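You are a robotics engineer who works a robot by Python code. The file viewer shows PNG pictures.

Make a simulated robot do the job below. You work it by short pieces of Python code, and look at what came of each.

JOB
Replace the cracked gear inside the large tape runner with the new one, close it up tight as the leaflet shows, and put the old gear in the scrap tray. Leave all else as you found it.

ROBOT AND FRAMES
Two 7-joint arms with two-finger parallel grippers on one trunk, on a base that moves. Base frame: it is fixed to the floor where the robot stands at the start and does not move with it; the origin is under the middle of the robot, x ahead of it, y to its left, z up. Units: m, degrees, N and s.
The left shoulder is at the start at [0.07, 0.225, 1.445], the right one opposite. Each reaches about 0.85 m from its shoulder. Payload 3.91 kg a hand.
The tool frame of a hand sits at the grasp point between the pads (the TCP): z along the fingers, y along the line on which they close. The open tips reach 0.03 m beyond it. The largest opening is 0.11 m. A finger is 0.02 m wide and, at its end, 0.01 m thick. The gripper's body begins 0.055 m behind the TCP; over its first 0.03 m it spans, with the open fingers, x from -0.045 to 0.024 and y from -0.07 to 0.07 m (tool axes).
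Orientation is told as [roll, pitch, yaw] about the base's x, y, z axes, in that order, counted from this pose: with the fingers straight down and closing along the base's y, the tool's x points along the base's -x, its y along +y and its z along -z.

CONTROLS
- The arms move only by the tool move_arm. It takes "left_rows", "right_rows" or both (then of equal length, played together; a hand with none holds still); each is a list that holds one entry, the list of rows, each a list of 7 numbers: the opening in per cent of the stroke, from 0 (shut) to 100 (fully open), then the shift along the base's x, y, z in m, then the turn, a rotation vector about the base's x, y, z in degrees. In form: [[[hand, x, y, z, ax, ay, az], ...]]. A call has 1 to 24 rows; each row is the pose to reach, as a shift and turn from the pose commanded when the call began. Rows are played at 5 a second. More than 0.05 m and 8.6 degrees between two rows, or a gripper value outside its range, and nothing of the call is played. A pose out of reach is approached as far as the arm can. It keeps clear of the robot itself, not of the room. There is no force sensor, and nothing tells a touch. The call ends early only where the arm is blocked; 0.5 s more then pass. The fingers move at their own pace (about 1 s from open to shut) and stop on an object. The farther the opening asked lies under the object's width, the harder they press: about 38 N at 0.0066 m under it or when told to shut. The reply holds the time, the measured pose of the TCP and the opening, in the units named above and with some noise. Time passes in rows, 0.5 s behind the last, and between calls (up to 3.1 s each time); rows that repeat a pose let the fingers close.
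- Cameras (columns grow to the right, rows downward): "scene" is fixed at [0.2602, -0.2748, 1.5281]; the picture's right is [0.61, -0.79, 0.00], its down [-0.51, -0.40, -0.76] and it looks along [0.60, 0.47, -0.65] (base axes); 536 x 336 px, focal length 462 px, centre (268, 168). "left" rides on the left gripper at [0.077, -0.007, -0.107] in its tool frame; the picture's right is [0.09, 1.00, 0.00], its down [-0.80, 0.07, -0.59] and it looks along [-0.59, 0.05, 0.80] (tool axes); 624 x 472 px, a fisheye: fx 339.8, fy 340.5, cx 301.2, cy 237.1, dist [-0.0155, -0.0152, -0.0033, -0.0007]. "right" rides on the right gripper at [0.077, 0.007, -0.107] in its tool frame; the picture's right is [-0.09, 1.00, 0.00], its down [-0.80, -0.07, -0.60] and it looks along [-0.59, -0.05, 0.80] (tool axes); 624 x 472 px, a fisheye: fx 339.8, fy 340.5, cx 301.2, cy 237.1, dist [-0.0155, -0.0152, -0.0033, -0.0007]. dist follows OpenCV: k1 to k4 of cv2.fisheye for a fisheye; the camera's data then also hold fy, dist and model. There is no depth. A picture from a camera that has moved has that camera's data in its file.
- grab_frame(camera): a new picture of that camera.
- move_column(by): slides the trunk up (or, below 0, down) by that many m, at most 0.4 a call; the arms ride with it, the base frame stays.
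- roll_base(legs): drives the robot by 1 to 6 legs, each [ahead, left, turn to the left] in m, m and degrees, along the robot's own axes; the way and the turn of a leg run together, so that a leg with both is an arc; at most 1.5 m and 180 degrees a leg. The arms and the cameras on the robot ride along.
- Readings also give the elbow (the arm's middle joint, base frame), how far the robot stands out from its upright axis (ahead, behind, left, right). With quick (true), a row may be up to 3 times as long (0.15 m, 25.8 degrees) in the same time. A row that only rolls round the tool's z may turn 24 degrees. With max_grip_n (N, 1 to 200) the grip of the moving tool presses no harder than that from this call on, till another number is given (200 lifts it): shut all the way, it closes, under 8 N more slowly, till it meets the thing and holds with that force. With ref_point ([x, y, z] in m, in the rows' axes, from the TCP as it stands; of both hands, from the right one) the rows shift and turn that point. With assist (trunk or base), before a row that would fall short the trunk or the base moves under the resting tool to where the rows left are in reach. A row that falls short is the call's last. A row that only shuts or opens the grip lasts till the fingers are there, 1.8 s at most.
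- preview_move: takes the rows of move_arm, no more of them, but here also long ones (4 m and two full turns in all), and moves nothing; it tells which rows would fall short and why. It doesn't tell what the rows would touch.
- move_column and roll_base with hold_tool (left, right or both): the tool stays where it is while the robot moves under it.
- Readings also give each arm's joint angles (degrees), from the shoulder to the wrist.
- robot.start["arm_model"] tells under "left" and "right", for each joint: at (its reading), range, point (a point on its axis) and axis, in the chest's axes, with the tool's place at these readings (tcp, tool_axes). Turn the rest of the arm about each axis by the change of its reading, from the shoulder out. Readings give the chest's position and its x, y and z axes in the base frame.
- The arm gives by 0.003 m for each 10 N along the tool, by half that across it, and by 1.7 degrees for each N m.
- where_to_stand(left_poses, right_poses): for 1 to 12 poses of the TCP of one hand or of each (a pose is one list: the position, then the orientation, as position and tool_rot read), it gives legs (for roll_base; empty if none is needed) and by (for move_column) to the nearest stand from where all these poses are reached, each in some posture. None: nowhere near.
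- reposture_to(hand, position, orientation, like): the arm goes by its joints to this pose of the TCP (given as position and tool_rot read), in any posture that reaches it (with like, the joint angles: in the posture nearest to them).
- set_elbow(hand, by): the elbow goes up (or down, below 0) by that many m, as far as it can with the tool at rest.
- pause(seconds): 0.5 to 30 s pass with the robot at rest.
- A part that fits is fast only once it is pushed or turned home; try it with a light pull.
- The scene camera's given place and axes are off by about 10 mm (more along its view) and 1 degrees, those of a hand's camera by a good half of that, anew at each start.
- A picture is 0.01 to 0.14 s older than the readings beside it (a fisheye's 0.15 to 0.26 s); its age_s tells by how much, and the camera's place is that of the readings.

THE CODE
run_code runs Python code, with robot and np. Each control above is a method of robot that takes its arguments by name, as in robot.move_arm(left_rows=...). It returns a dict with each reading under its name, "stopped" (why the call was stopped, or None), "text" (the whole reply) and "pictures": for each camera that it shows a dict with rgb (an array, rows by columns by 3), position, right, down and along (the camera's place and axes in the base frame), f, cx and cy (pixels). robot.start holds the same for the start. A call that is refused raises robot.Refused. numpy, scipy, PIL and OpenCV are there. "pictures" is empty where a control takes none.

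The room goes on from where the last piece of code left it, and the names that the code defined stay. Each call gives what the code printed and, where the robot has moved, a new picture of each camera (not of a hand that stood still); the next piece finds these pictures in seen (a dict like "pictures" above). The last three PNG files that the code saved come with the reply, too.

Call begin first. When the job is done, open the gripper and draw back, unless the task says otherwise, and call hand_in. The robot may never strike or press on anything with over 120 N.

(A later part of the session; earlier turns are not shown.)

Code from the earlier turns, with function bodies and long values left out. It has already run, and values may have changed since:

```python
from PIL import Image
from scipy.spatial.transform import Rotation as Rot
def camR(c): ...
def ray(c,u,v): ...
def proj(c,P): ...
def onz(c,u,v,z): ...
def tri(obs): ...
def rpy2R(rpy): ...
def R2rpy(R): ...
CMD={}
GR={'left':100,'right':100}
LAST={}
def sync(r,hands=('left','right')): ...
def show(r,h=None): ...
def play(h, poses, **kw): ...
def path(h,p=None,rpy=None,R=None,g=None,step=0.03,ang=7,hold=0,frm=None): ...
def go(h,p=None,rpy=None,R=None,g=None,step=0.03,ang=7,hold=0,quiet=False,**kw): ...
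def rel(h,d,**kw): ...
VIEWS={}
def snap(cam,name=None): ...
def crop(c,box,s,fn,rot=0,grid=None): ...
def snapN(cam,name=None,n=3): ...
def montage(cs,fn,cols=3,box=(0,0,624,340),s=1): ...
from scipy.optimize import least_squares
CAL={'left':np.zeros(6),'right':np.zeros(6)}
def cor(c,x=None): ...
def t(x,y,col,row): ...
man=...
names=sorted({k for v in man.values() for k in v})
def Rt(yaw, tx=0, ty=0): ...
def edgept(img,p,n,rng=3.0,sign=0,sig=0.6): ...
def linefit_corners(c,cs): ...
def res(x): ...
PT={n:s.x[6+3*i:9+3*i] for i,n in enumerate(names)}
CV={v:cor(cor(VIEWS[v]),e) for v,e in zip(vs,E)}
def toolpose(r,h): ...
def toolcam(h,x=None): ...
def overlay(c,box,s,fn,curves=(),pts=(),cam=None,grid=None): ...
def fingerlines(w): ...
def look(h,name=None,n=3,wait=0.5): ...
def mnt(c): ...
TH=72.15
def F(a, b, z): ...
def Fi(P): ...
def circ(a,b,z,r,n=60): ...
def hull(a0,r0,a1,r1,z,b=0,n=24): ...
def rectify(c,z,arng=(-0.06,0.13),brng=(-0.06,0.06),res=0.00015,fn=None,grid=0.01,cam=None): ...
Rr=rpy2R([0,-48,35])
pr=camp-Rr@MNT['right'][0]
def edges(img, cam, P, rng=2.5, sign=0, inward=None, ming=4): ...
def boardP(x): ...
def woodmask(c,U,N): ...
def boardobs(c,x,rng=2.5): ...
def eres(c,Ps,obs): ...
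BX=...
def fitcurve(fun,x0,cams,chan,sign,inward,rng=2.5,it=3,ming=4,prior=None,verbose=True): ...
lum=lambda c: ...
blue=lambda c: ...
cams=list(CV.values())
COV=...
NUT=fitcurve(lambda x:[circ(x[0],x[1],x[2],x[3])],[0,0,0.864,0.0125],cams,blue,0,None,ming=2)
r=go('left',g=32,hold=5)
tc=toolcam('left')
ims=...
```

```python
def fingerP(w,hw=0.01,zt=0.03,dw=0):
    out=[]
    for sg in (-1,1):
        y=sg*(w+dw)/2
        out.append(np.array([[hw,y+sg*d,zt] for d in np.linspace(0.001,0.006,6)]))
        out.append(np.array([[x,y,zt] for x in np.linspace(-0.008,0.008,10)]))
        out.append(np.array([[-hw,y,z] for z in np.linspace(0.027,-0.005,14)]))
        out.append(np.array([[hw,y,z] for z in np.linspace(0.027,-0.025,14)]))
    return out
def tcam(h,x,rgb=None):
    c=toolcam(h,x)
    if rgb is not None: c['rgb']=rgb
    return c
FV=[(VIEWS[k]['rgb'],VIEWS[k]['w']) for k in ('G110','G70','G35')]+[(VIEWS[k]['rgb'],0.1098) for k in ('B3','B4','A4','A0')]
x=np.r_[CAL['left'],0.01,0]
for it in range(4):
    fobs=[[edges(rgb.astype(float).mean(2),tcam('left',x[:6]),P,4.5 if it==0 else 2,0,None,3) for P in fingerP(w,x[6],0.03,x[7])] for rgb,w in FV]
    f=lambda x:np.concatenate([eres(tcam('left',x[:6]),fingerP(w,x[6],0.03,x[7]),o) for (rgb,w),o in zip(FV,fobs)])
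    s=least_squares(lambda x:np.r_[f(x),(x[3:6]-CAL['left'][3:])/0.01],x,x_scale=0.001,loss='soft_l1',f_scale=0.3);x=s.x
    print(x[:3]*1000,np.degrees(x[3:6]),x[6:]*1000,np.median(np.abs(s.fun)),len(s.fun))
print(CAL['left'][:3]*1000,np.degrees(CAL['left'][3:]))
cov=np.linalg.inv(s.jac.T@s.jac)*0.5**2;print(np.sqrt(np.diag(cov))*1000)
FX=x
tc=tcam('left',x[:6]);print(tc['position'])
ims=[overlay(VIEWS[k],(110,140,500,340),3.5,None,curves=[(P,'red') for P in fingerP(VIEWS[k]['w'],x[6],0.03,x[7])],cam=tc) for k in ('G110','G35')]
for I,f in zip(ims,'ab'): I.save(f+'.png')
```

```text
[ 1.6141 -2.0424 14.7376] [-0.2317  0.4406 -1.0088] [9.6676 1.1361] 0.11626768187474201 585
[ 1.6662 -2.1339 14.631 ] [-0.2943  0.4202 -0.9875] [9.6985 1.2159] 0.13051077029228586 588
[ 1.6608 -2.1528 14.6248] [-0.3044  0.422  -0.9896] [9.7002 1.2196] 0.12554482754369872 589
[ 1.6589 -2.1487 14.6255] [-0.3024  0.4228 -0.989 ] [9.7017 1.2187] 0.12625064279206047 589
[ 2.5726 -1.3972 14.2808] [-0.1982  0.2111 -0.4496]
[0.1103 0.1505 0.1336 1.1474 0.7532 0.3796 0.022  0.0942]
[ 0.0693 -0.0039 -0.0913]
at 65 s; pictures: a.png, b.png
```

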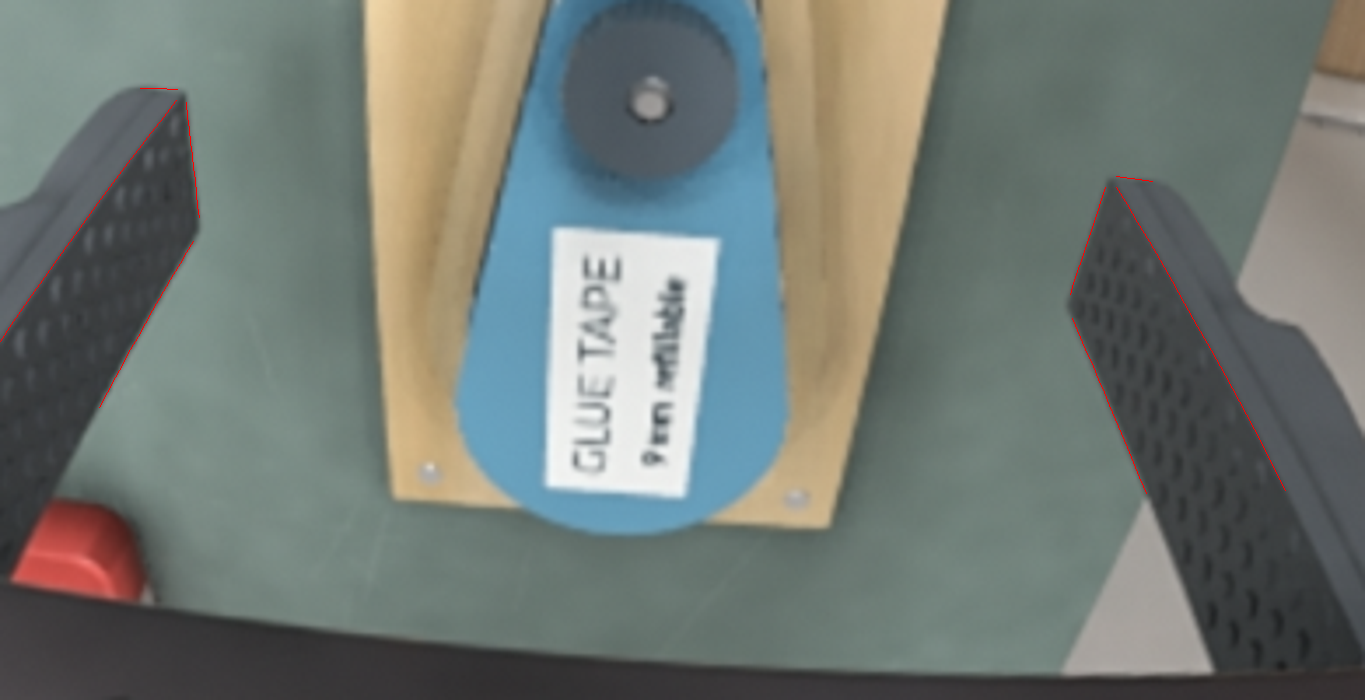

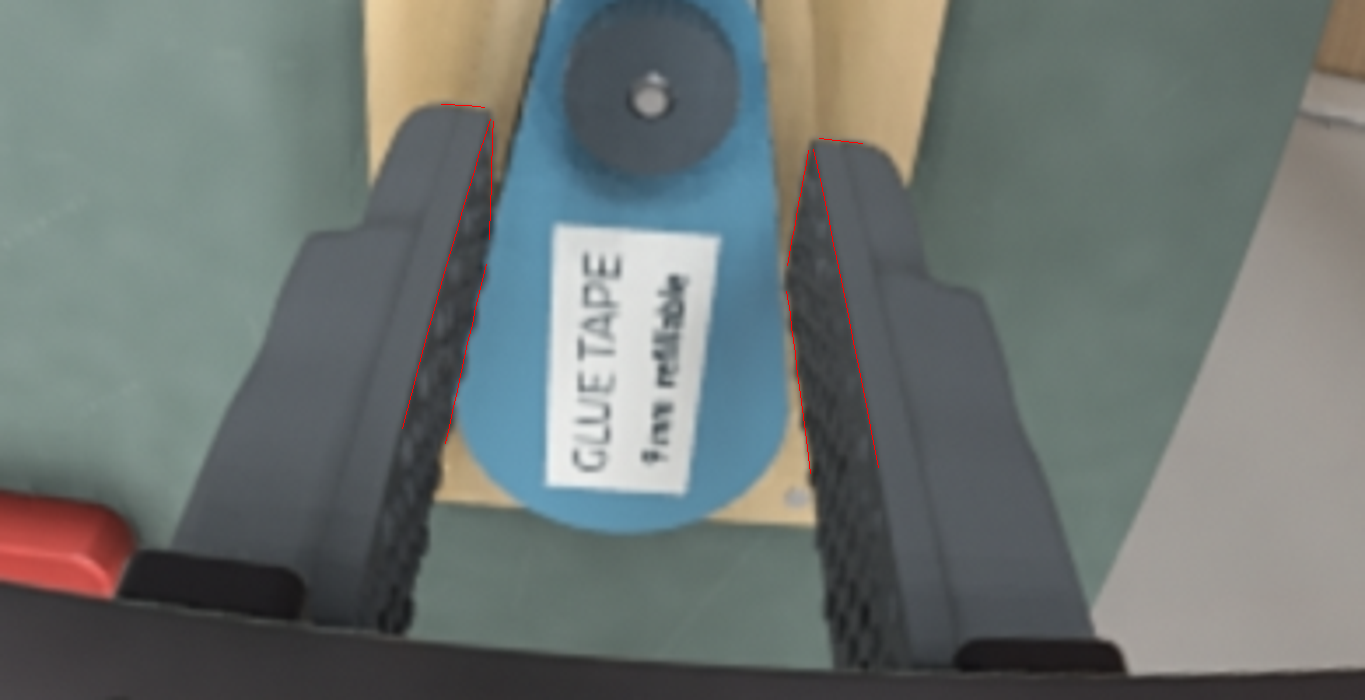

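```python
ob={v:boardobs(CV[v],BX) for v in CV}
vs=list(man)
def res2(x):
    out=[];m=6+3*len(names);bx=x[m:m+6];m+=6
    for j,v in enumerate(vs):
        e=x[m+6*j:m+6*j+6]
        c=cor(cor(VIEWS[v],x[:6]),e)
        for n,uv in man[v].items():
            i=names.index(n);w=0.2 if n in('TL','TR','BR','BL') else 0.5
            out+=list((proj(c,x[6+3*i:9+3*i])-uv)/w)
        out+=list(eres(c,boardP(bx),ob[v])/0.6)
        out+=list(e[:3]/0.0005)+list(e[3:]/0.002)
    return np.r_[out,(x[:3]-FX[:3])/0.0015,(x[3:6]-FX[3:6])/0.001]
x0=np.r_[FX[:6],np.concatenate([PT[n] for n in names]),BX,np.zeros(6*len(vs))]
s=least_squares(res2,x0,x_scale=0.001,max_nfev=8)
print('rms',np.sqrt(np.mean(s.fun**2)),s.x[:3]*1000,np.degrees(s.x[3:6]))
PT={n:s.x[6+3*i:9+3*i] for i,n in enumerate(names)}
CAL['left']=s.x[:6];m=6+3*len(names);BX=s.x[m:m+6];E=s.x[m+6:].reshape(-1,6)
for v,e in zip(vs,E): print(v,e[:3]*1000,np.degrees(e[3:]))
CV={v:cor(cor(VIEWS[v]),e) for v,e in zip(vs,E)}
print(BX)
TH+=np.degrees(BX[5]);O=np.array([PT['stud'][0],PT['stud'][1],0]);BX[5]=0
for it in range(2):
    ob={v:boardobs(CV[v],BX) for v in CV}
    s=least_squares(lambda x:np.concatenate([eres(CV[v],boardP(x),ob[v]) for v in CV]),BX,x_scale=0.001,loss='soft_l1',f_scale=0.3);BX=s.x
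print('TH',TH,O,BX,s.fun.std())
cams=list(CV.values())
COV=fitcurve(lambda x:[hull(x[0],x[1],x[2],x[3],x[4],x[5])],COV,cams,blue,+1,lambda x:F(0.03,0,x[4]))
NUT=fitcurve(lambda x:[circ(x[0],x[1],x[2],x[3])],NUT,cams,blue,0,None,ming=2)
for n in names: print(n,Fi(PT[n]))
TCL=toolcam('left',FX[:6])
def reg(c,verbose=True,sp=0.0008,sr=0.0025,rng0=4.5):
    c0=cor(c);e=np.zeros(6);Ps=boardP(BX)
    for it in range(3):
        o=boardobs(cor(c0,e),BX,rng0 if it==0 else 2.0)
        s=least_squares(lambda e:np.r_[eres(cor(c0,e),Ps,o)/0.5,e[:3]/sp,e[3:]/sr],e,x_scale=0.001,loss='soft_l1');e=s.x
    d=cor(c0,e)
    if c['cam']=='left':
        d['vR']=camR(d)@camR(TCL).T;d['vp']=d['position']-d['vR']@TCL['position']
        d['tip']=d['vp']+0.03*d['vR'][:,2]
        if verbose:
            print('n',[len(a[0]) for a in o],'rms %.2f'%(eres(d,Ps,o).std()),'tip(abz)',np.round(Fi(d['tip'])*1000,2),'rpy',np.round(R2rpy(d['vR']),2),end=' ')
            if 'tp' in c: print('| read tip',np.round(Fi(c['tp']+0.03*c['tR'][:,2])*1000,1),np.round(R2rpy(c['tR']),1),'w',c['w'])
            else: print()
    elif verbose: print('n',[len(a[0]) for a in o],'rms %.2f'%(eres(d,Ps,o).std()),e[:3]*1000,np.degrees(e[3:]))
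    return d
for k in ('C0','C1','G110','G70','G35'): reg(VIEWS[k])
```

```text
rms 0.44273216163107454 [ 2.3697 -1.7107 15.1041] [-0.2134  0.4297 -0.9769]
A0 [-0.1333 -0.3626  0.0463] [0.1234 0.0367 0.0821]
A1 [ 0.0168  0.1564 -0.3615] [-0.0489  0.0547 -0.1286]
A2 [0.3752 0.8693 0.2638] [-0.0314  0.0189 -0.0027]
A3 [ 0.0126 -0.3606 -0.0876] [ 0.1443 -0.05    0.0549]
A4 [ 0.5665 -0.277  -0.2948] [0.048  0.1323 0.0449]
A5 [0.1289 0.0193 0.372 ] [-0.0072 -0.0069 -0.0353]
B0 [-0.0224 -0.1377  0.0607] [-0.0017 -0.0038  0.0215]
B1 [-0.1189  0.2074  0.8913] [-0.0382  0.0157  0.004 ]
B2 [-0.1895 -0.5025 -0.1412] [ 0.0907 -0.0267 -0.0003]
B3 [ 0.1132  0.178  -0.6123] [ 0.07   -0.046   0.0345]
B4 [-0.6713  0.2598 -0.0827] [ 0.0066 -0.0946 -0.0249]
[-0.0493  0.1222 -0.0502  0.0506  0.8231  0.0115]
TH 72.80926528866416 [0.717 0.075 0.   ] [-0.0495  0.122  -0.0502  0.0505  0.8231 -0.0001] 0.14050328715782018
fit [ -2.1131  16.3049  66.566   29.8561 853.946    0.1414] n 891 med 0.24453626990861338
fit [ -0.0127   0.1897 864.5769  12.3451] n 593 med 0.246844707714464
BL [0.0849 0.0134 0.854 ]
BR [0.0281 0.0134 0.854 ]
TL [ 0.085  -0.0132  0.854 ]
TR [ 0.0281 -0.0131  0.854 ]
gear [-0.0514 -0.1611  0.8374]
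sNf [-0.0408 -0.0414  0.8227]
sNn [-0.0406  0.0415  0.8227]
sTf [ 0.113  -0.0415  0.8231]
sTn [0.113  0.0411 0.8236]
stud [0.     0.     0.8649]
n [26, 30, 5, 18] rms 0.11 tip(abz) [ 47.48  -4.73 919.59] rpy [-0.16  0.06 85.02] | read tip [ 47.2  -3.6 918.5] [-0.2 -0.2 84.9] w 0.1098
n [30, 30, 18, 10] rms 0.13 tip(abz) [ 24.09  -0.88 888.65] rpy [-0.06  0.27 71.86] | read tip [ 25.1  -0.5 887.9] [-0.1  0.1 71.8] w 0.1098
n [30, 30, 18, 8] rms 0.14 tip(abz) [ -1.33   0.12 893.89] rpy [-0.12  0.3  71.88] | read tip [ -1.2   2.  893.2] [-0.1  0.2 71.8] w 0.1098
n [30, 30, 18, 8] rms 0.16 tip(abz) [ -1.3    0.22 893.62] rpy [-0.06  0.3  71.9 ] | read tip [ -1.3   2.2 893. ] [ 0.   0.2 71.8] w 0.0721
n [16, 14, 18, 7] rms 0.16 tip(abz) [ -0.87  -0.07 894.05] rpy [ 0.03  0.3  71.84] | read tip [ -0.9   1.9 893.4] [ 0.1  0.2 71.8] w 0.0351
at 65 s; pictures: none, as the robot has not moved
```

```python
def see(name=None,verbose=True,n=2,wait=0.5):
    d=reg(look('left',None,n,wait),verbose)
    if name: VIEWS[name]=d
    LAST['d']=d
    return d
def correct(d,tip,R,gain=1.0):
    # command that should bring the seen tip to tip, and seen orientation to R
    p0,R0_=CMD['left']
    dR=Rot.from_rotvec(gain*Rot.from_matrix(R@d['vR'].T).as_rotvec()).as_matrix()
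    R1=dR@R0_
    t1=p0+0.03*R0_[:,2]+gain*(np.array(tip)-d['tip'])
    return t1-0.03*R1[:,2],R1
def servo(tip,yaw=None,R=None,tol=0.0002,atol=0.25,n=4,d=None,step=0.01,verbose=True,**kw):
    if R is None: R=rpy2R([0,0,yaw])
    d=d or see(verbose=False)
    for i in range(n):
        e=np.array(tip)-d['tip'];ea=np.degrees(Rot.from_matrix(R@d['vR'].T).magnitude())
        if np.abs(e).max()<tol and ea<atol: break
        p,R1=correct(d,tip,R)
        r=go('left',p,R=R1,step=step,hold=1,quiet=True,**kw)
        d=see(verbose=verbose)
        if r.get('bad'): break
    return d
r=go('left',g=38,hold=2)
r=go('left',F(0,0,0.905),[0,0,72],step=0.01)
d=servo(F(0,0.0002,0.872),72.8)
print(LAST['r']['text'])
```

```text
left [0.7144 0.0744 0.9228] [-0.1, -0.3, 71.9] w 0.0418 q [2.3, -4.8, -26.5, 84.0, 60.9, -85.9, 37.5]
left [0.7157 0.0741 0.9026] [0.0, -0.3, 71.9] w 0.0418 q [0.8, -7.1, -22.8, 81.7, 53.5, -81.8, 41.5]
n [14, 14, 18, 7] rms 0.15 tip(abz) [  0.88   0.45 872.01] rpy [ 0.15  0.14 72.72] | read tip [  2.2   1.7 872.3] [ 0.3 -0.1 72.7] w 0.0418
n [13, 14, 18, 7] rms 0.14 tip(abz) [ -0.57  -0.23 871.86] rpy [ 0.19  0.12 72.76] | read tip [  0.1   1.8 871.8] [ 0.3 -0.1 72.6] w 0.0418
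n [14, 14, 18, 6] rms 0.11 tip(abz) [  0.43   0.35 872.15] rpy [-0.41 -0.01 72.74] | read tip [  1.8   1.4 872.1] [-0.4 -0.1 72.6] w 0.0418
n [14, 15, 18, 7] rms 0.23 tip(abz) [ -0.12   0.53 872.12] rpy [ 0.43  0.11 72.78] | read tip [  0.4   2.7 872.4] [ 0.3 -0.1 72.7] w 0.0418
time: 71.9
left_position: [0.7149, 0.0761, 0.9024]
left_tool_rot: [0.3, -0.2, 72.7]
left_grip_width: 0.0418
left_joint angles: [1.0, -7.4, -22.1, 81.2, 53.5, -82.0, 41.7]
left_elbow: [0.3915, 0.1473, 1.1486]
right_position: [0.5847, -0.0149, 0.9095]
right_tool_rot: [0.0, -48.2, 34.9]
right_grip_width: 0.1099
right_joint angles: [-3.9, 31.9, -76.3, 100.7, 32.1, -26.9, 18.9]
right_elbow: [0.3552, -0.3965, 1.1825]
left joints allow a turn about the tool's z of: [360.0, 0.0]
trunk travel left (down, up): [-0.94, 0.0]
robot x, y, heading: [0.2935, -0.0289, 0.3]
stands out: [0.479, 0.265, 0.286, 0.438]
chest position: [0.3003, -0.0297, 1.4433]
chest axes: [[1.0, 0.0014, -0.0023], [-0.0014, 1.0, 0.0005], [0.0023, -0.0005, 1.0]]
at 72 s; pictures: scene, left
```

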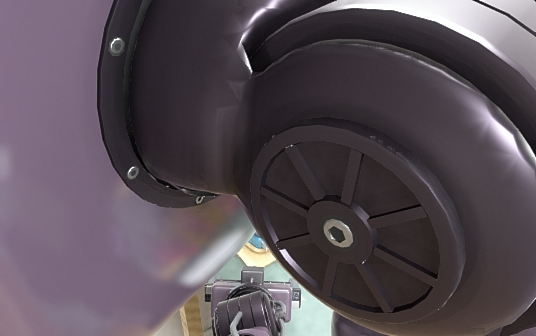

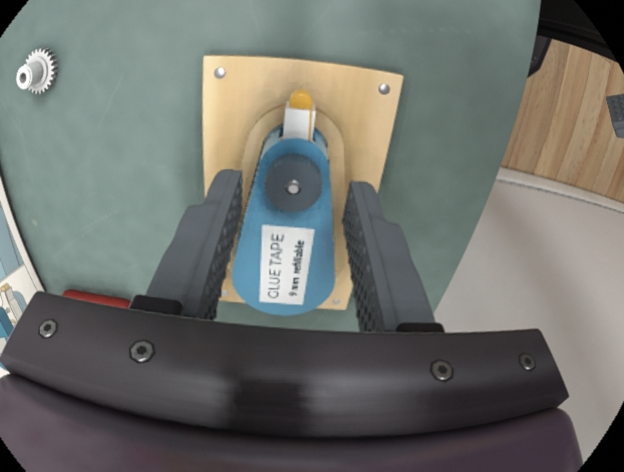

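```python
def turn(dyaw,dz=0,ang=15,g=None,hold=0,dxy=(0,0),**kw):
    p0,R0_=CMD['left'];n=int(np.ceil(abs(dyaw)/ang));g=GR['left'] if g is None else g
    # pure roll about the tool's z axis
    ps=[(g,p0+np.array([dxy[0],dxy[1],dz])*k/n,R0_@Rot.from_rotvec([0,0,-np.radians(dyaw)*k/n]).as_matrix()) for k in range(1,n+1)]
    m=max(1,int(170//(abs(dyaw)/n)))
    ps+= [ps[-1]]*hold
    for i in range(0,len(ps),m):
        r=play('left',ps[i:i+m],**kw)
        if r.get('bad'): break
    return r
CMD_=[CMD['left'][0].copy(),CMD['left'][1].copy()];print(CMD_[0],R2rpy(CMD_[1]))
go('left',rpy=[0,0,72.8],quiet=True)
for dy in (-45,-45,45,45,45,45,-90):
    r=turn(dy);d=see();print('   ',d['r']['left_joint angles'],[l for l in r['text'].split('\n') if 'allow' in l])
    if r.get('bad'):break
```

```text
[0.7175 0.0765 0.903 ] [ 0.2886 -0.1479 73.1331]
n [25, 30, 18, 7] rms 0.10 tip(abz) [  0.48   0.52 871.9 ] rpy [-0.26  0.14 27.52] | read tip [  1.4   2.2 871.2] [-0.2  0.  27.4] w 0.0418
    [-1.4, -3.0, -21.9, 85.2, 31.6, -83.9, 17.8] ["left joints allow a turn about the tool's z of: [360.0, -50.0]"]
n [16, 30, 15, 18] rms 0.15 tip(abz) [  2.     2.19 871.47] rpy [ -0.39   0.09 -17.6 ] | read tip [  2.3   1.2 871.4] [ -0.2  -0.2 -17.6] w 0.0418
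    [-2.4, -0.3, -19.7, 87.1, 9.2, -84.7, -7.2] ["left joints allow a turn about the tool's z of: [320.0, -90.0]"]
n [25, 30, 18, 7] rms 0.10 tip(abz) [  0.39   0.74 871.36] rpy [-0.44  0.23 27.58] | read tip [  1.9   1.8 871.2] [-0.3  0.1 27.4] w 0.0418
    [-1.5, -3.1, -21.6, 85.2, 30.9, -83.8, 18.2] ["left joints allow a turn about the tool's z of: [360.0, -50.0]"]
n [14, 16, 18, 7] rms 0.18 tip(abz) [ -0.12  -0.14 872.08] rpy [ 0.08  0.24 72.57] | read tip [  0.3   2.  871.9] [ 0.3  0.1 72.4] w 0.0418
    [0.8, -7.4, -21.8, 81.4, 52.6, -81.8, 42.1] ["left joints allow a turn about the tool's z of: [360.0, 0.0]"]
n [30, 23, 18, 7] rms 0.10 tip(abz) [  0.16  -1.18 871.98] rpy [ -0.21   0.02 117.72] | read tip [  0.4   1.7 871.5] [ -0.1  -0.1 117.6] w 0.0418
    [1.1, -8.6, -21.2, 80.7, 55.8, -80.6, 83.6] ["left joints allow a turn about the tool's z of: [360.0, 0.0]"]
n [30, 16, 13, 18] rms 0.11 tip(abz) [  0.63  -0.88 871.95] rpy [  0.02  -0.05 162.5 ] | read tip [  0.    2.2 871.7] [  0.   -0.2 162.4] w 0.0418
    [1.1, -8.5, -21.2, 80.7, 55.7, -81.0, 128.6] ["left joints allow a turn about the tool's z of: [360.0, 0.0]"]
n [13, 15, 18, 7] rms 0.13 tip(abz) [ -0.56  -1.3  872.17] rpy [-0.42  0.31 72.8 ] | read tip [  1.6  -0.  872.5] [-0.3  0.2 72.8] w 0.0418
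    [-2.0, -0.9, -20.7, 86.6, 15.3, -84.4, 78.1] ["left joints allow a turn about the tool's z of: [360.0, -90.0]"]
at 84 s; pictures: scene
```

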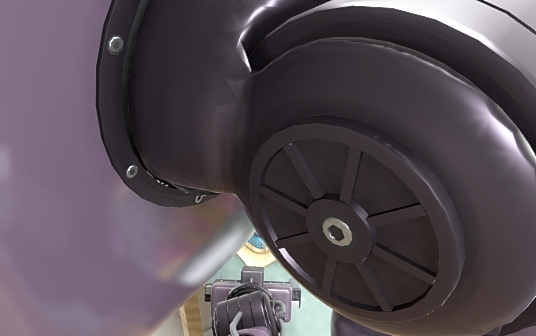

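```python
YAWS=[-17,13,43,73,103,133,163]
TAB={y:np.array([0.7175,0.0765,0.903])-np.array([0,0,0.872]) for y in YAWS}  # command = TAB + [0,0,tip z]
def at(y,z): return TAB[y]+np.array([0,0,z])
def stroke(ys,zs,g=None,sub=3,hold=0,**kw):
    g=GR['left'] if g is None else g
    ps=[];frm=CMD['left'];r=None
    for i,(y,z) in enumerate(zip(ys,zs)):
        seg=path('left',at(y,z),[0,0,y],g=g,ang=30.01/sub,step=0.01,frm=frm)
        frm=(seg[-1][1],seg[-1][2]);ps+=seg
    ps+=[ps[-1]]*hold
    m=min(24,5*sub)
    for i in range(0,len(ps),m):
        r=play('left',ps[i:i+m],**kw)
        if r.get('bad'): break
    return r
NC=lambda z:F(0,0.0002,z)
stroke([103,133,163],[0.872]*3,sub=2)
stroke(YAWS[::-1][1:],[0.872]*6,sub=2)
for rep in range(2):
    z=0.872 if rep==0 else 0.859
    for y in YAWS:
        r=stroke([y],[z],sub=4);d=see()
        TAB[y]=TAB[y]+(NC(z)-d['tip'])*(0.9 if rep==0 else 0.7)
    print(d['r']['left_joint angles'])
    stroke(YAWS[::-1][1:],[z]*6,sub=2)
d=see();print(d['r']['left_joint angles'])
```

```text
n [16, 30, 15, 18] rms 0.17 tip(abz) [  0.74   0.54 871.5 ] rpy [ -0.34  -0.   -17.01] | read tip [  0.8   0.8 871.1] [ -0.2  -0.1 -17. ] w 0.0418
n [19, 30, 18, 7] rms 0.13 tip(abz) [ -0.42  -0.33 872.26] rpy [-0.31  0.49 12.78] | read tip [  1.   -0.8 871.4] [-0.2  0.4 12.7] w 0.0418
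n [24, 30, 18, 3] rms 0.11 tip(abz) [ -0.11   0.22 871.59] rpy [-0.14  0.3  42.86] | read tip [  1.1   1.3 870.8] [ 0.2  0.2 42.7] w 0.0418
n [13, 14, 18, 7] rms 0.11 tip(abz) [  0.15  -0.59 871.86] rpy [ 0.03  0.16 72.85] | read tip [  1.6   1.  870.9] [ 0.1 -0.1 72.8] w 0.0418
n [30, 24, 18, 5] rms 0.12 tip(abz) [ -0.45  -1.31 871.57] rpy [ -0.42   0.3  102.96] | read tip [  0.8   0.8 870.7] [ -0.5   0.2 102.8] w 0.0418
n [30, 18, 18, 8] rms 0.09 tip(abz) [  0.68  -2.09 871.69] rpy [ -0.1    0.13 132.71] | read tip [  2.1   0.3 870.6] [  0.    0.1 132.7] w 0.0418
n [30, 15, 13, 18] rms 0.10 tip(abz) [  0.23  -2.31 871.4 ] rpy [ -0.21   0.22 162.7 ] | read tip [ -0.2   0.1 871.6] [ -0.2   0.1 162.6] w 0.0418
[1.2, -8.7, -21.2, 80.5, 55.4, -80.4, 128.9]
n [15, 30, 15, 15] rms 0.16 tip(abz) [  0.72   0.66 859.31] rpy [ -0.28   0.42 -17.08] | read tip [  1.8   1.3 858.9] [ -0.3   0.4 -17.1] w 0.0418
n [17, 30, 18, 7] rms 0.12 tip(abz) [  0.21   1.01 858.73] rpy [-0.32  0.37 12.65] | read tip [  1.2   1.2 859.6] [-0.1  0.3 12.6] w 0.0418
n [23, 30, 18, 2] rms 0.12 tip(abz) [ -0.03  -0.49 859.28] rpy [-0.14  0.17 42.98] | read tip [  0.4   0.3 860. ] [-0.1  0.  42.9] w 0.0418
n [14, 16, 18, 6] rms 0.13 tip(abz) [ -1.58   0.23 858.56] rpy [ 0.08  0.31 72.81] | read tip [  0.2   1.8 858.5] [ 0.2  0.2 72.7] w 0.0418
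n [30, 25, 18, 3] rms 0.12 tip(abz) [ -0.23   0.16 859.23] rpy [ -0.07   0.27 102.93] | read tip [  0.5   2.1 858.6] [  0.    0.2 102.8] w 0.0418
n [30, 16, 18, 7] rms 0.09 tip(abz) [ -1.04   0.87 859.29] rpy [ -0.28   0.12 132.71] | read tip [  0.3   1.6 860. ] [ -0.2  -0.  132.6] w 0.0418
n [30, 15, 13, 18] rms 0.11 tip(abz) [  0.45   0.86 859.9 ] rpy [ -0.02  -0.03 162.62] | read tip [  0.9   4.  860. ] [ -0.1  -0.1 162.6] w 0.0418
[0.0, -8.4, -20.0, 80.1, 48.7, -79.4, 134.4]
n [15, 30, 14, 14] rms 0.15 tip(abz) [ -1.11   0.35 859.02] rpy [ -0.22   0.3  -17.28] | read tip [ -0.6   1.1 858.4] [ -0.1   0.1 -17.3] w 0.0418
[3.1, 4.6, -17.7, 81.2, -37.4, -81.1, 37.2]
at 120 s; pictures: scene, left
```

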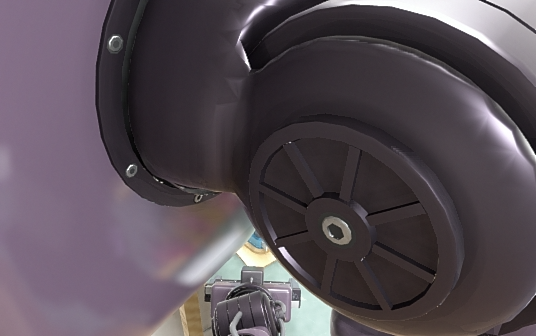

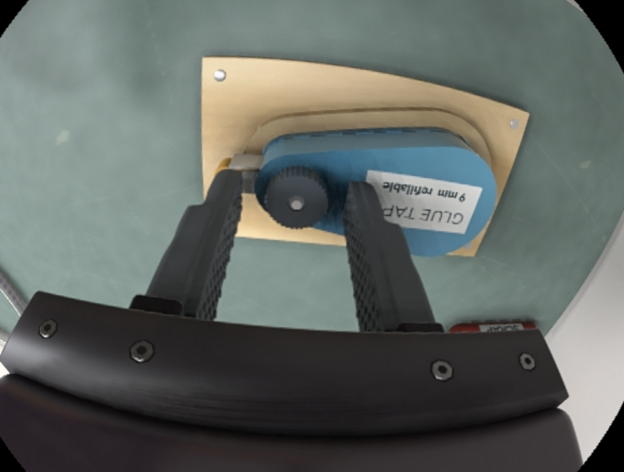

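```python
T=np.array([TAB[y] for y in YAWS]);Ts=T.copy();Ts[1:-1]=0.25*T[:-2]+0.5*T[1:-1]+0.25*T[2:]
for y,v in zip(YAWS,Ts): TAB[y]=v
print(Ts)
def nutpic(d,fn,z=None,s=8):
    z=NUT[2] if z is None else z
    u,v=proj(d,F(0,0,z-0.003))
    return overlay(d,(u-60,v-55,u+60,v+50),s,fn,curves=[(circ(NUT[0],NUT[1],z,NUT[3])[:61],'red')],pts=[(F(0,0.0002,0.8649),'yellow')])
def nutz(d,z0):
    return fitcurve(lambda x:[circ(x[0],x[1],x[2],NUT[3])],[0,0.0002,z0],[d],blue,0,None,rng=3,ming=2,prior=[0.0002,0.0002,0.01])
r=stroke([-17],[0.8567]);d=see('n0');nutz(d,0.8646)
I0=nutpic(d,None,s=6)
r=go('left',g=0,hold=6,max_grip_n=25);d=see('n1');nutz(d,0.8646)
I1=nutpic(d,None,s=6)
r=stroke([13,43],[0.8568,0.8569],sub=5);d=see('n2');nutz(d,0.8646)
I2=nutpic(d,None,s=6)
def side(fn,box=(265,140,395,235),s=6):
    c=snapN('right',None,4);return crop(c,box,s,fn,rot=180)
def tile(ims,fn,cols=2):
    w=max(i.size[0] for i in ims);h=max(i.size[1] for i in ims)
    M=Image.new('RGB',(w*cols,h*((len(ims)+cols-1)//cols)))
    for i,I in enumerate(ims): M.paste(I,(w*(i%cols),h*(i//cols)))
    M.save(fn)
tile([I0,I1,I2,side(None)],'a.png')
```

```text
[[0.7178 0.0752 0.0312]
 [0.7175 0.0763 0.0311]
 [0.7172 0.077  0.0312]
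 [0.7169 0.0774 0.0313]
 [0.7165 0.0774 0.0312]
 [0.716  0.077  0.0311]
 [0.7156 0.0765 0.0309]]
n [15, 30, 14, 13] rms 0.13 tip(abz) [ -0.41   0.44 856.78] rpy [ -0.27   0.29 -17.17] | read tip [  0.4   0.1 856.6] [ -0.1   0.2 -17.2] w 0.0418
fit [  0.1145   0.215  864.7537] n 56 med 0.24555134754931018
left [0.7155 0.0751 0.8864] [-0.1, 0.2, -17.2] w 0.024 q [3.1, 4.8, -17.9, 80.9, -37.2, -80.6, 37.1]
n [9, 30, 18, 15] rms 0.15 tip(abz) [ -0.62   1.19 856.61] rpy [ -0.3    0.29 -17.21] | read tip [ -0.4   1.6 856.4] [ -0.1   0.2 -17.2] w 0.024
fit [ -0.4308   0.2066 864.1978] n 58 med 0.24784263967172399
n [21, 30, 18, 4] rms 0.22 tip(abz) [ -0.22  -0.18 856.76] rpy [-0.35  0.53 42.79] | read tip [  1.4   0.1 857. ] [-0.4  0.2 42.7] w 0.024
fit [  0.0093   0.2095 866.3191] n 44 med 0.6678873193960543
at 128 s; pictures: scene, left, a.png
```

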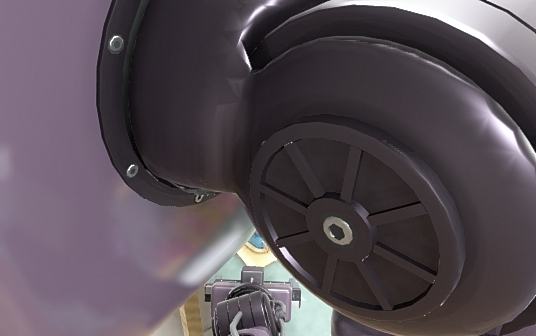

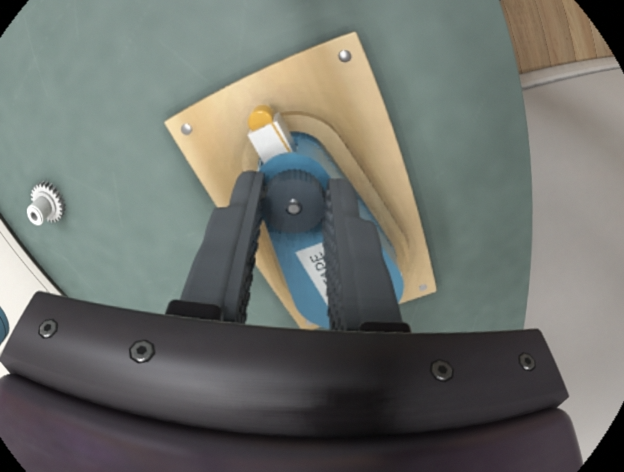

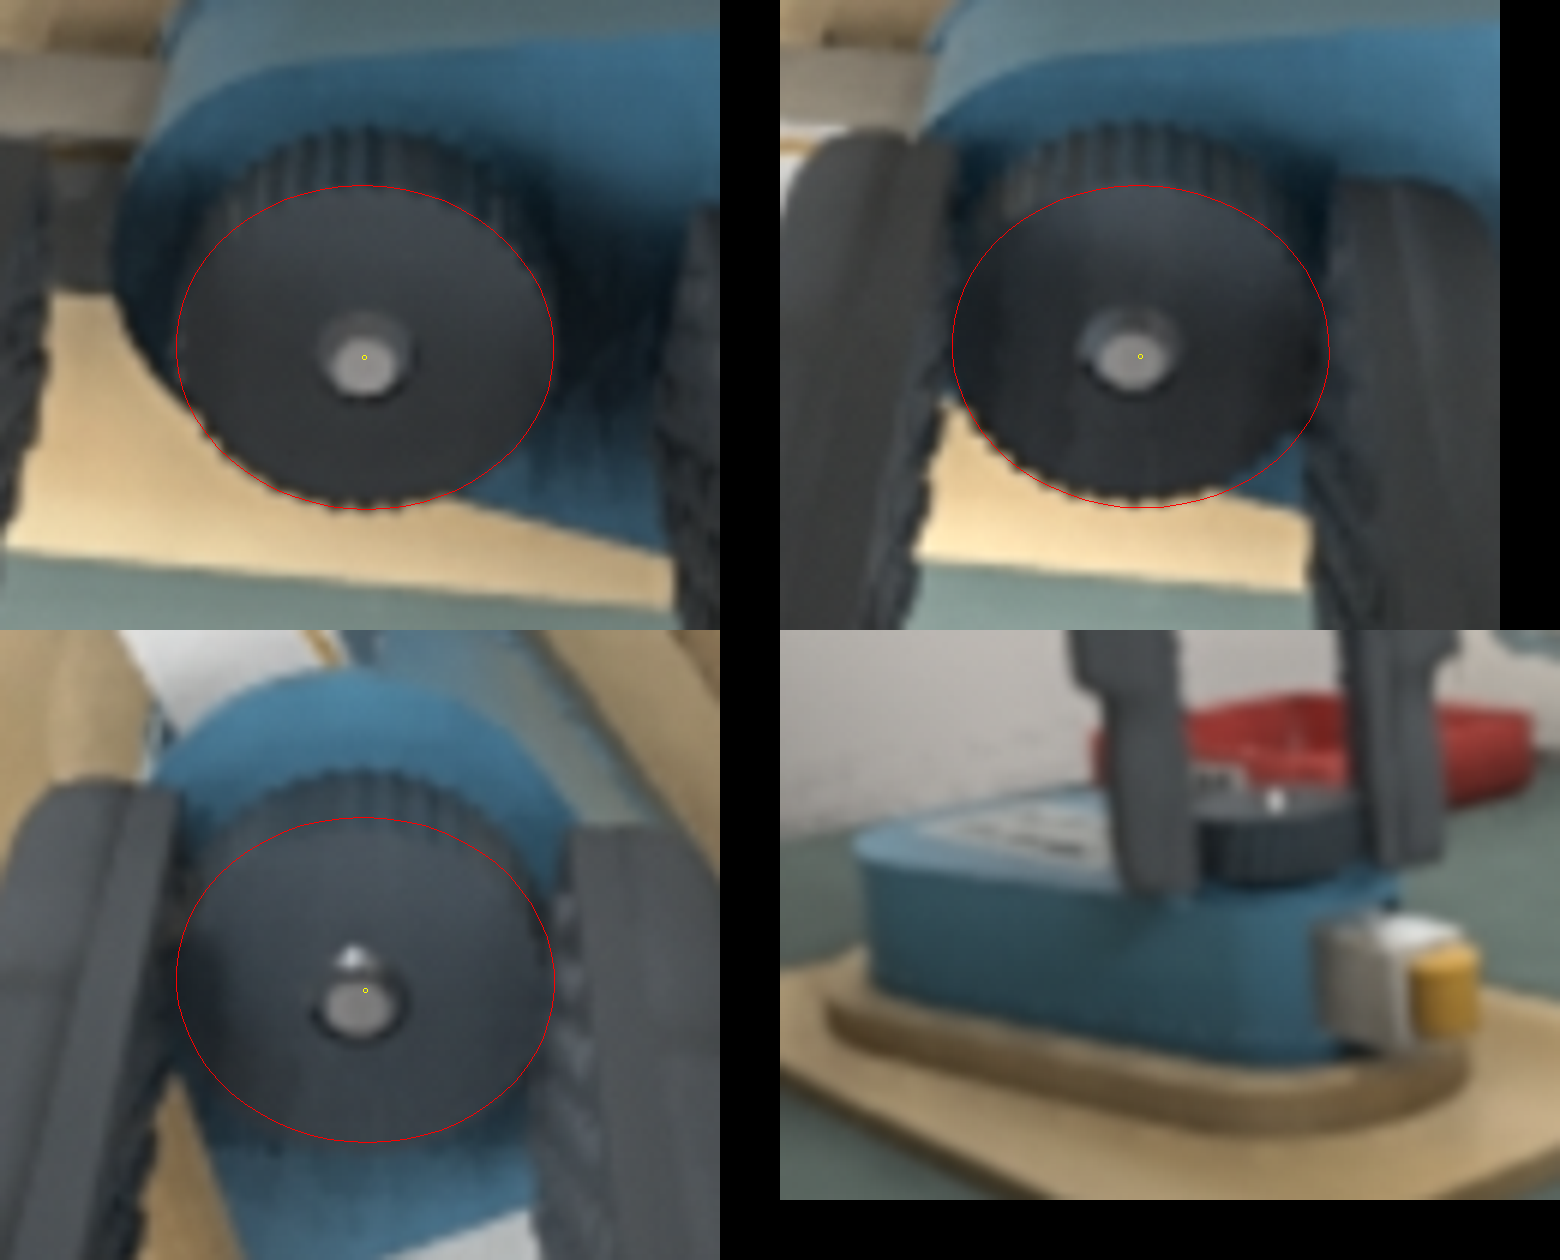

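```python
r=stroke([73,103,133,163],[0.857,0.8571,0.8572,0.8573],sub=4);d=see('n3');I0=nutpic(d,None,s=6)
r=go('left',g=36,hold=4,quiet=True);d=see('n4');I1=nutpic(d,None,s=6);nutz(d,0.865)
stroke(YAWS[::-1][1:],[0.8578]*6,sub=2)
d=see('n5');I2=nutpic(d,None,s=6);nutz(d,0.865)
tile([I0,I1,I2,side(None)],'a.png')
```

```text
n [30, 10, 15, 18] rms 0.13 tip(abz) [ -0.21   0.25 857.47] rpy [  0.07   0.32 162.68] | read tip [ -0.4   2.6 857.6] [  0.2   0.1 162.6] w 0.024
n [30, 15, 14, 18] rms 0.14 tip(abz) [ -0.39   0.56 857.17] rpy [  0.05   0.27 162.63] | read tip [ -0.6   2.9 857.3] [  0.2   0.  162.5] w 0.0398
fit [ -0.2578   0.234  865.8966] n 54 med 0.43993735370399356
n [14, 30, 15, 13] rms 0.13 tip(abz) [ -0.64   0.64 858.05] rpy [ -0.17   0.11 -17.32] | read tip [ -0.9  -0.1 858.6] [  0.    0.  -17.3] w 0.0398
fit [ -0.0519   0.6014 864.8504] n 57 med 0.2560275127055576
at 137 s; pictures: scene, left, a.png
```

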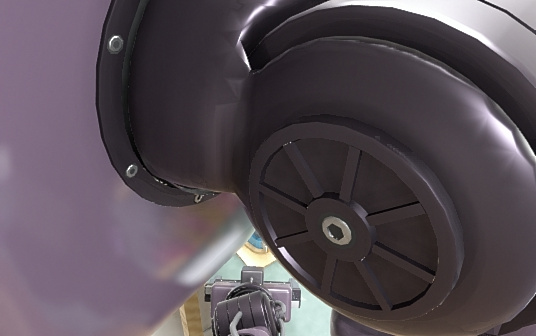

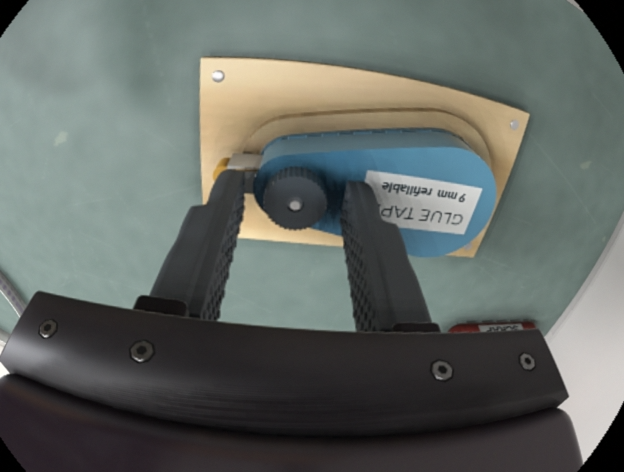

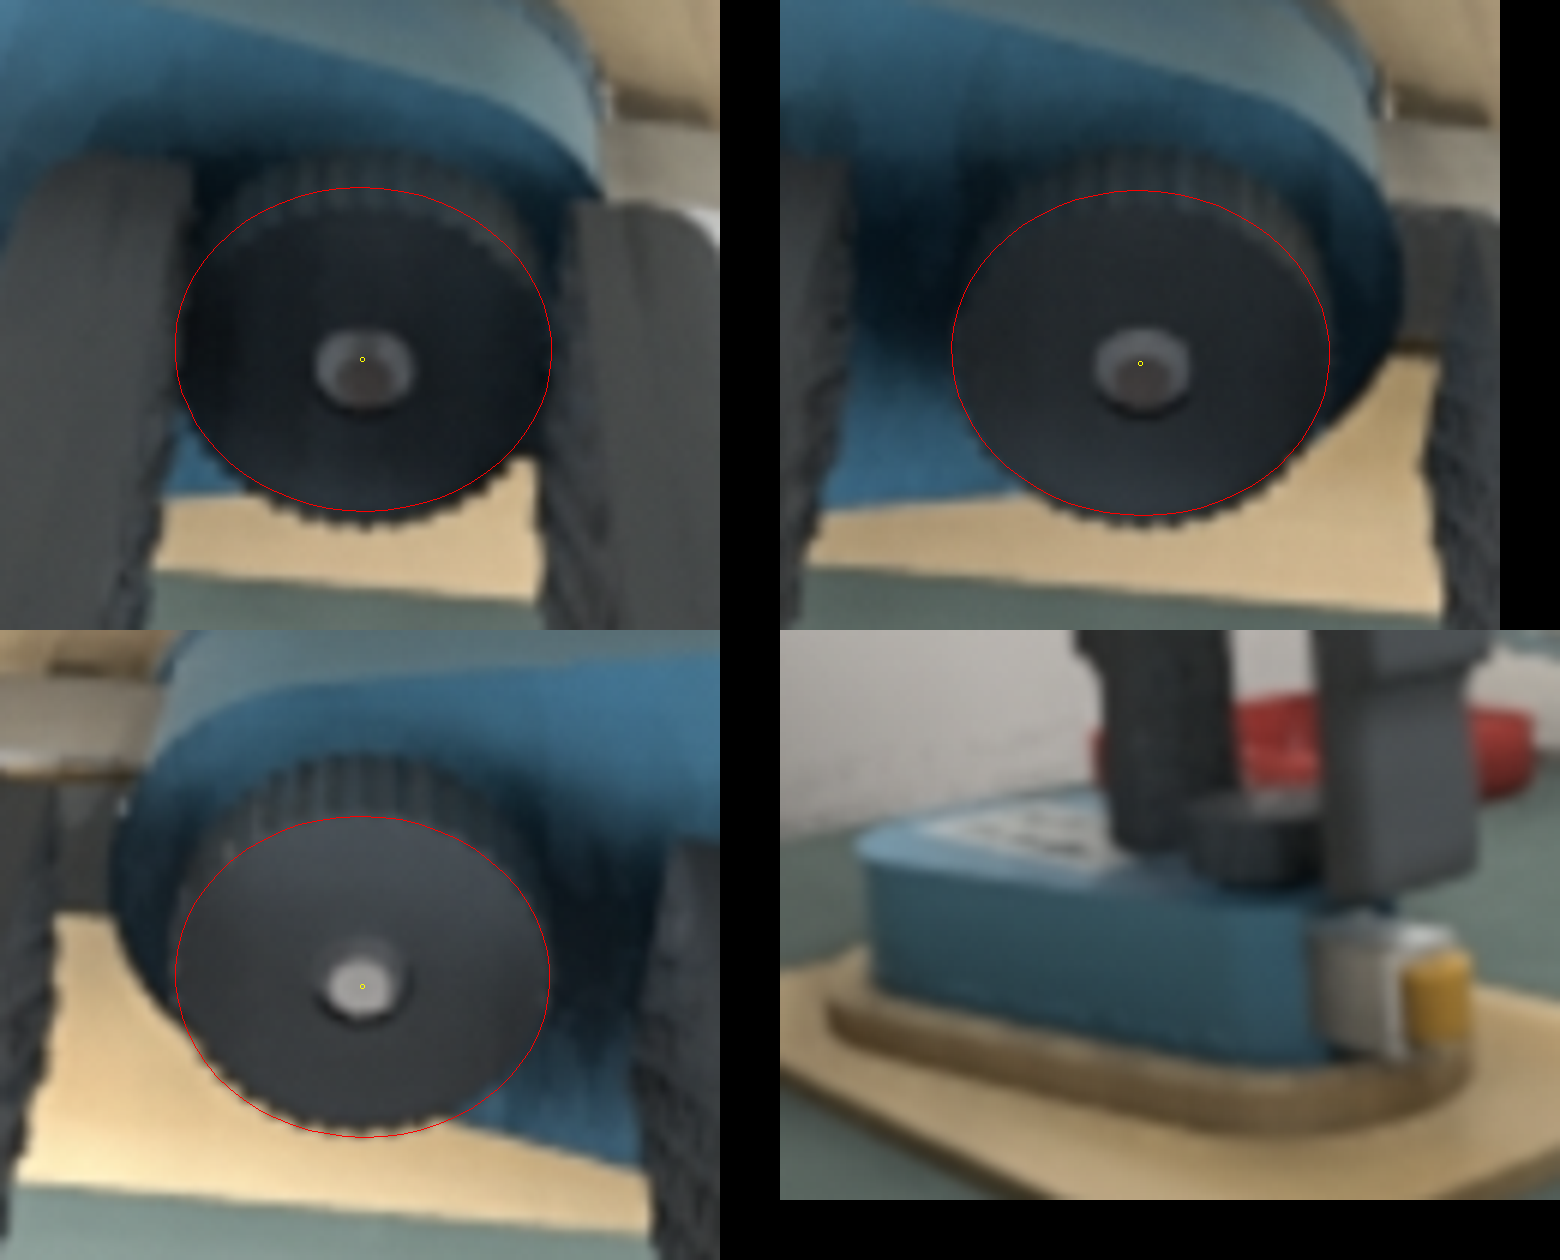

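```python
def nut2(ds,z0):
    x=fitcurve(lambda x:[circ(x[0],x[1],x[2],NUT[3])],[0,0.0002,z0],ds,blue,0,None,rng=3,ming=2,prior=[0.002,0.002,0.01],verbose=False)
    print('nut a,b,z',np.round(x*1000,2));return x
NZ=nut2([VIEWS['n4'],VIEWS['n5']],0.865)[2]
NSTROKE=1
def unscrew(rise=0.0005,force=20):
    global NZ,NSTROKE
    z=NZ-0.0078
    stroke([-17],[z])
    r=go('left',g=0,hold=5,max_grip_n=force,quiet=True);print('w',r['left_grip_width'])
    r=stroke(YAWS[1:],z+rise*np.arange(1,7)/6,sub=3)
    if r.get('bad'): return None
    NSTROKE+=1
    r=go('left',g=36,hold=4,quiet=True);d1=see(verbose=False)
    stroke(YAWS[::-1][1:],[z+rise]*6,sub=2);d2=see()
    NZ=nut2([d1,d2],NZ+rise)[2]
    return [nutpic(d1,None,NZ,s=5),nutpic(d2,None,NZ,s=5)]
ims=unscrew()+unscrew()
tile(ims+[side(None,s=5)],'a.png',cols=3)
```

```text
nut a,b,z [ -0.24   0.83 865.11]
w 0.0237
n [13, 30, 15, 13] rms 0.14 tip(abz) [ -0.34   0.03 858.38] rpy [ -0.09   0.16 -17.13] | read tip [  0.7  -0.1 859.4] [  0.1   0.  -17.1] w 0.0401
nut a,b,z [  0.44  -0.58 865.67]
w 0.0241
n [13, 30, 15, 13] rms 0.14 tip(abz) [ -0.16   0.08 859.01] rpy [ -0.26   0.28 -17.16] | read tip [  0.4   0.5 859. ] [  0.    0.1 -17. ] w 0.0398
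nut a,b,z [  0.4    0.14 866.27]
at 163 s; pictures: scene, a.png
```

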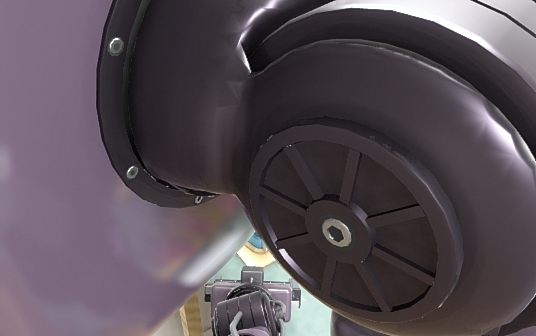

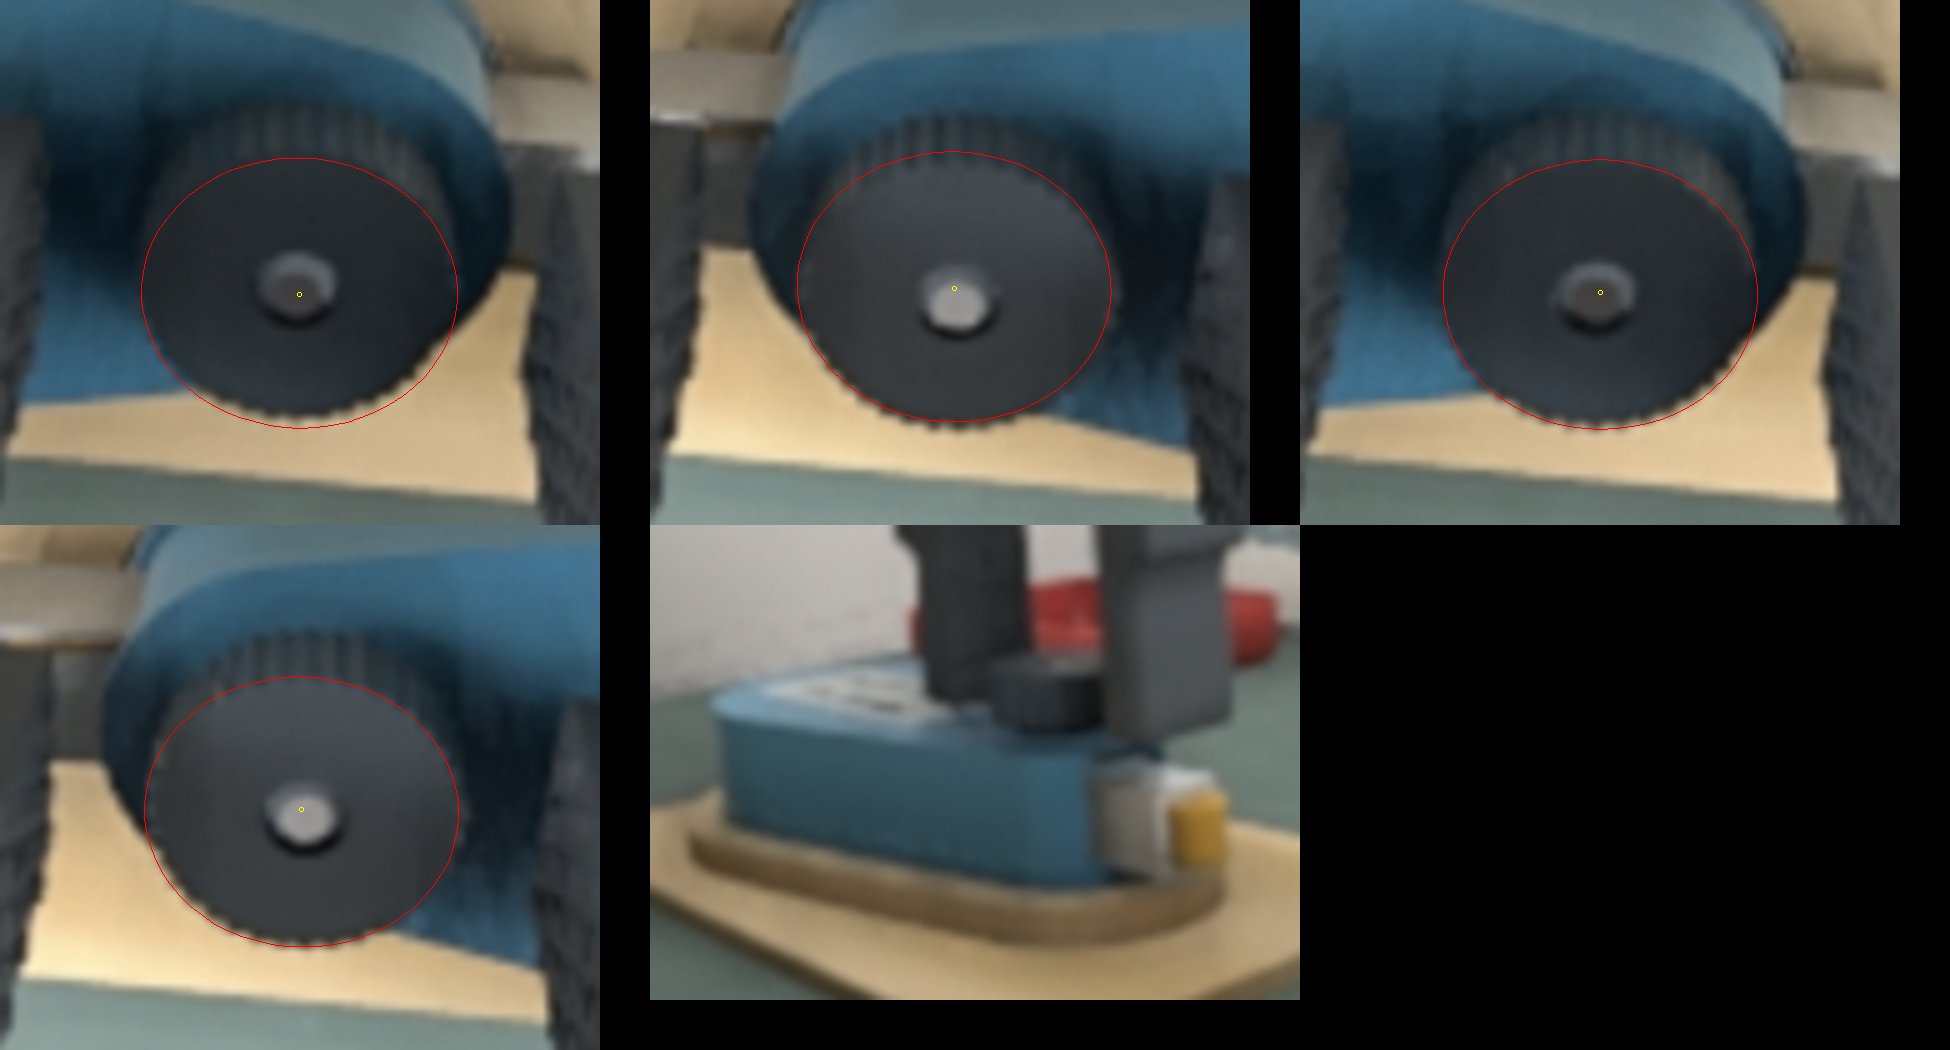

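```python
ims=[]
for i in range(3):
    z0=NZ;o=unscrew(force=15)
    if o is None: break
    ims+=o[1:]
    if NZ-z0<0.0002: print('no rise');break
tile(ims+[side(None,s=5)],'a.png',cols=2);print(NSTROKE)
```

```text
w 0.0242
n [13, 30, 15, 13] rms 0.13 tip(abz) [ -0.03   0.27 859.17] rpy [ -0.34   0.2  -17.41] | read tip [  0.9   0.3 857.8] [ -0.1   0.1 -17.5] w 0.0393
nut a,b,z [  0.27   0.35 866.62]
w 0.024
n [14, 30, 15, 13] rms 0.14 tip(abz) [ -0.05   0.59 859.41] rpy [ -0.29   0.43 -17.11] | read tip [  0.4   0.1 858.2] [ -0.1   0.3 -17.1] w 0.0403
nut a,b,z [  0.1    0.1  867.15]
w 0.0241
n [14, 30, 15, 13] rms 0.13 tip(abz) [ -0.13   0.21 860.67] rpy [  0.04   0.33 -17.11] | read tip [ -0.3   0.2 860.8] [  0.2   0.3 -17.2] w 0.0391
nut a,b,z [  0.39   0.95 867.74]
6
at 202 s; pictures: scene, a.png
```

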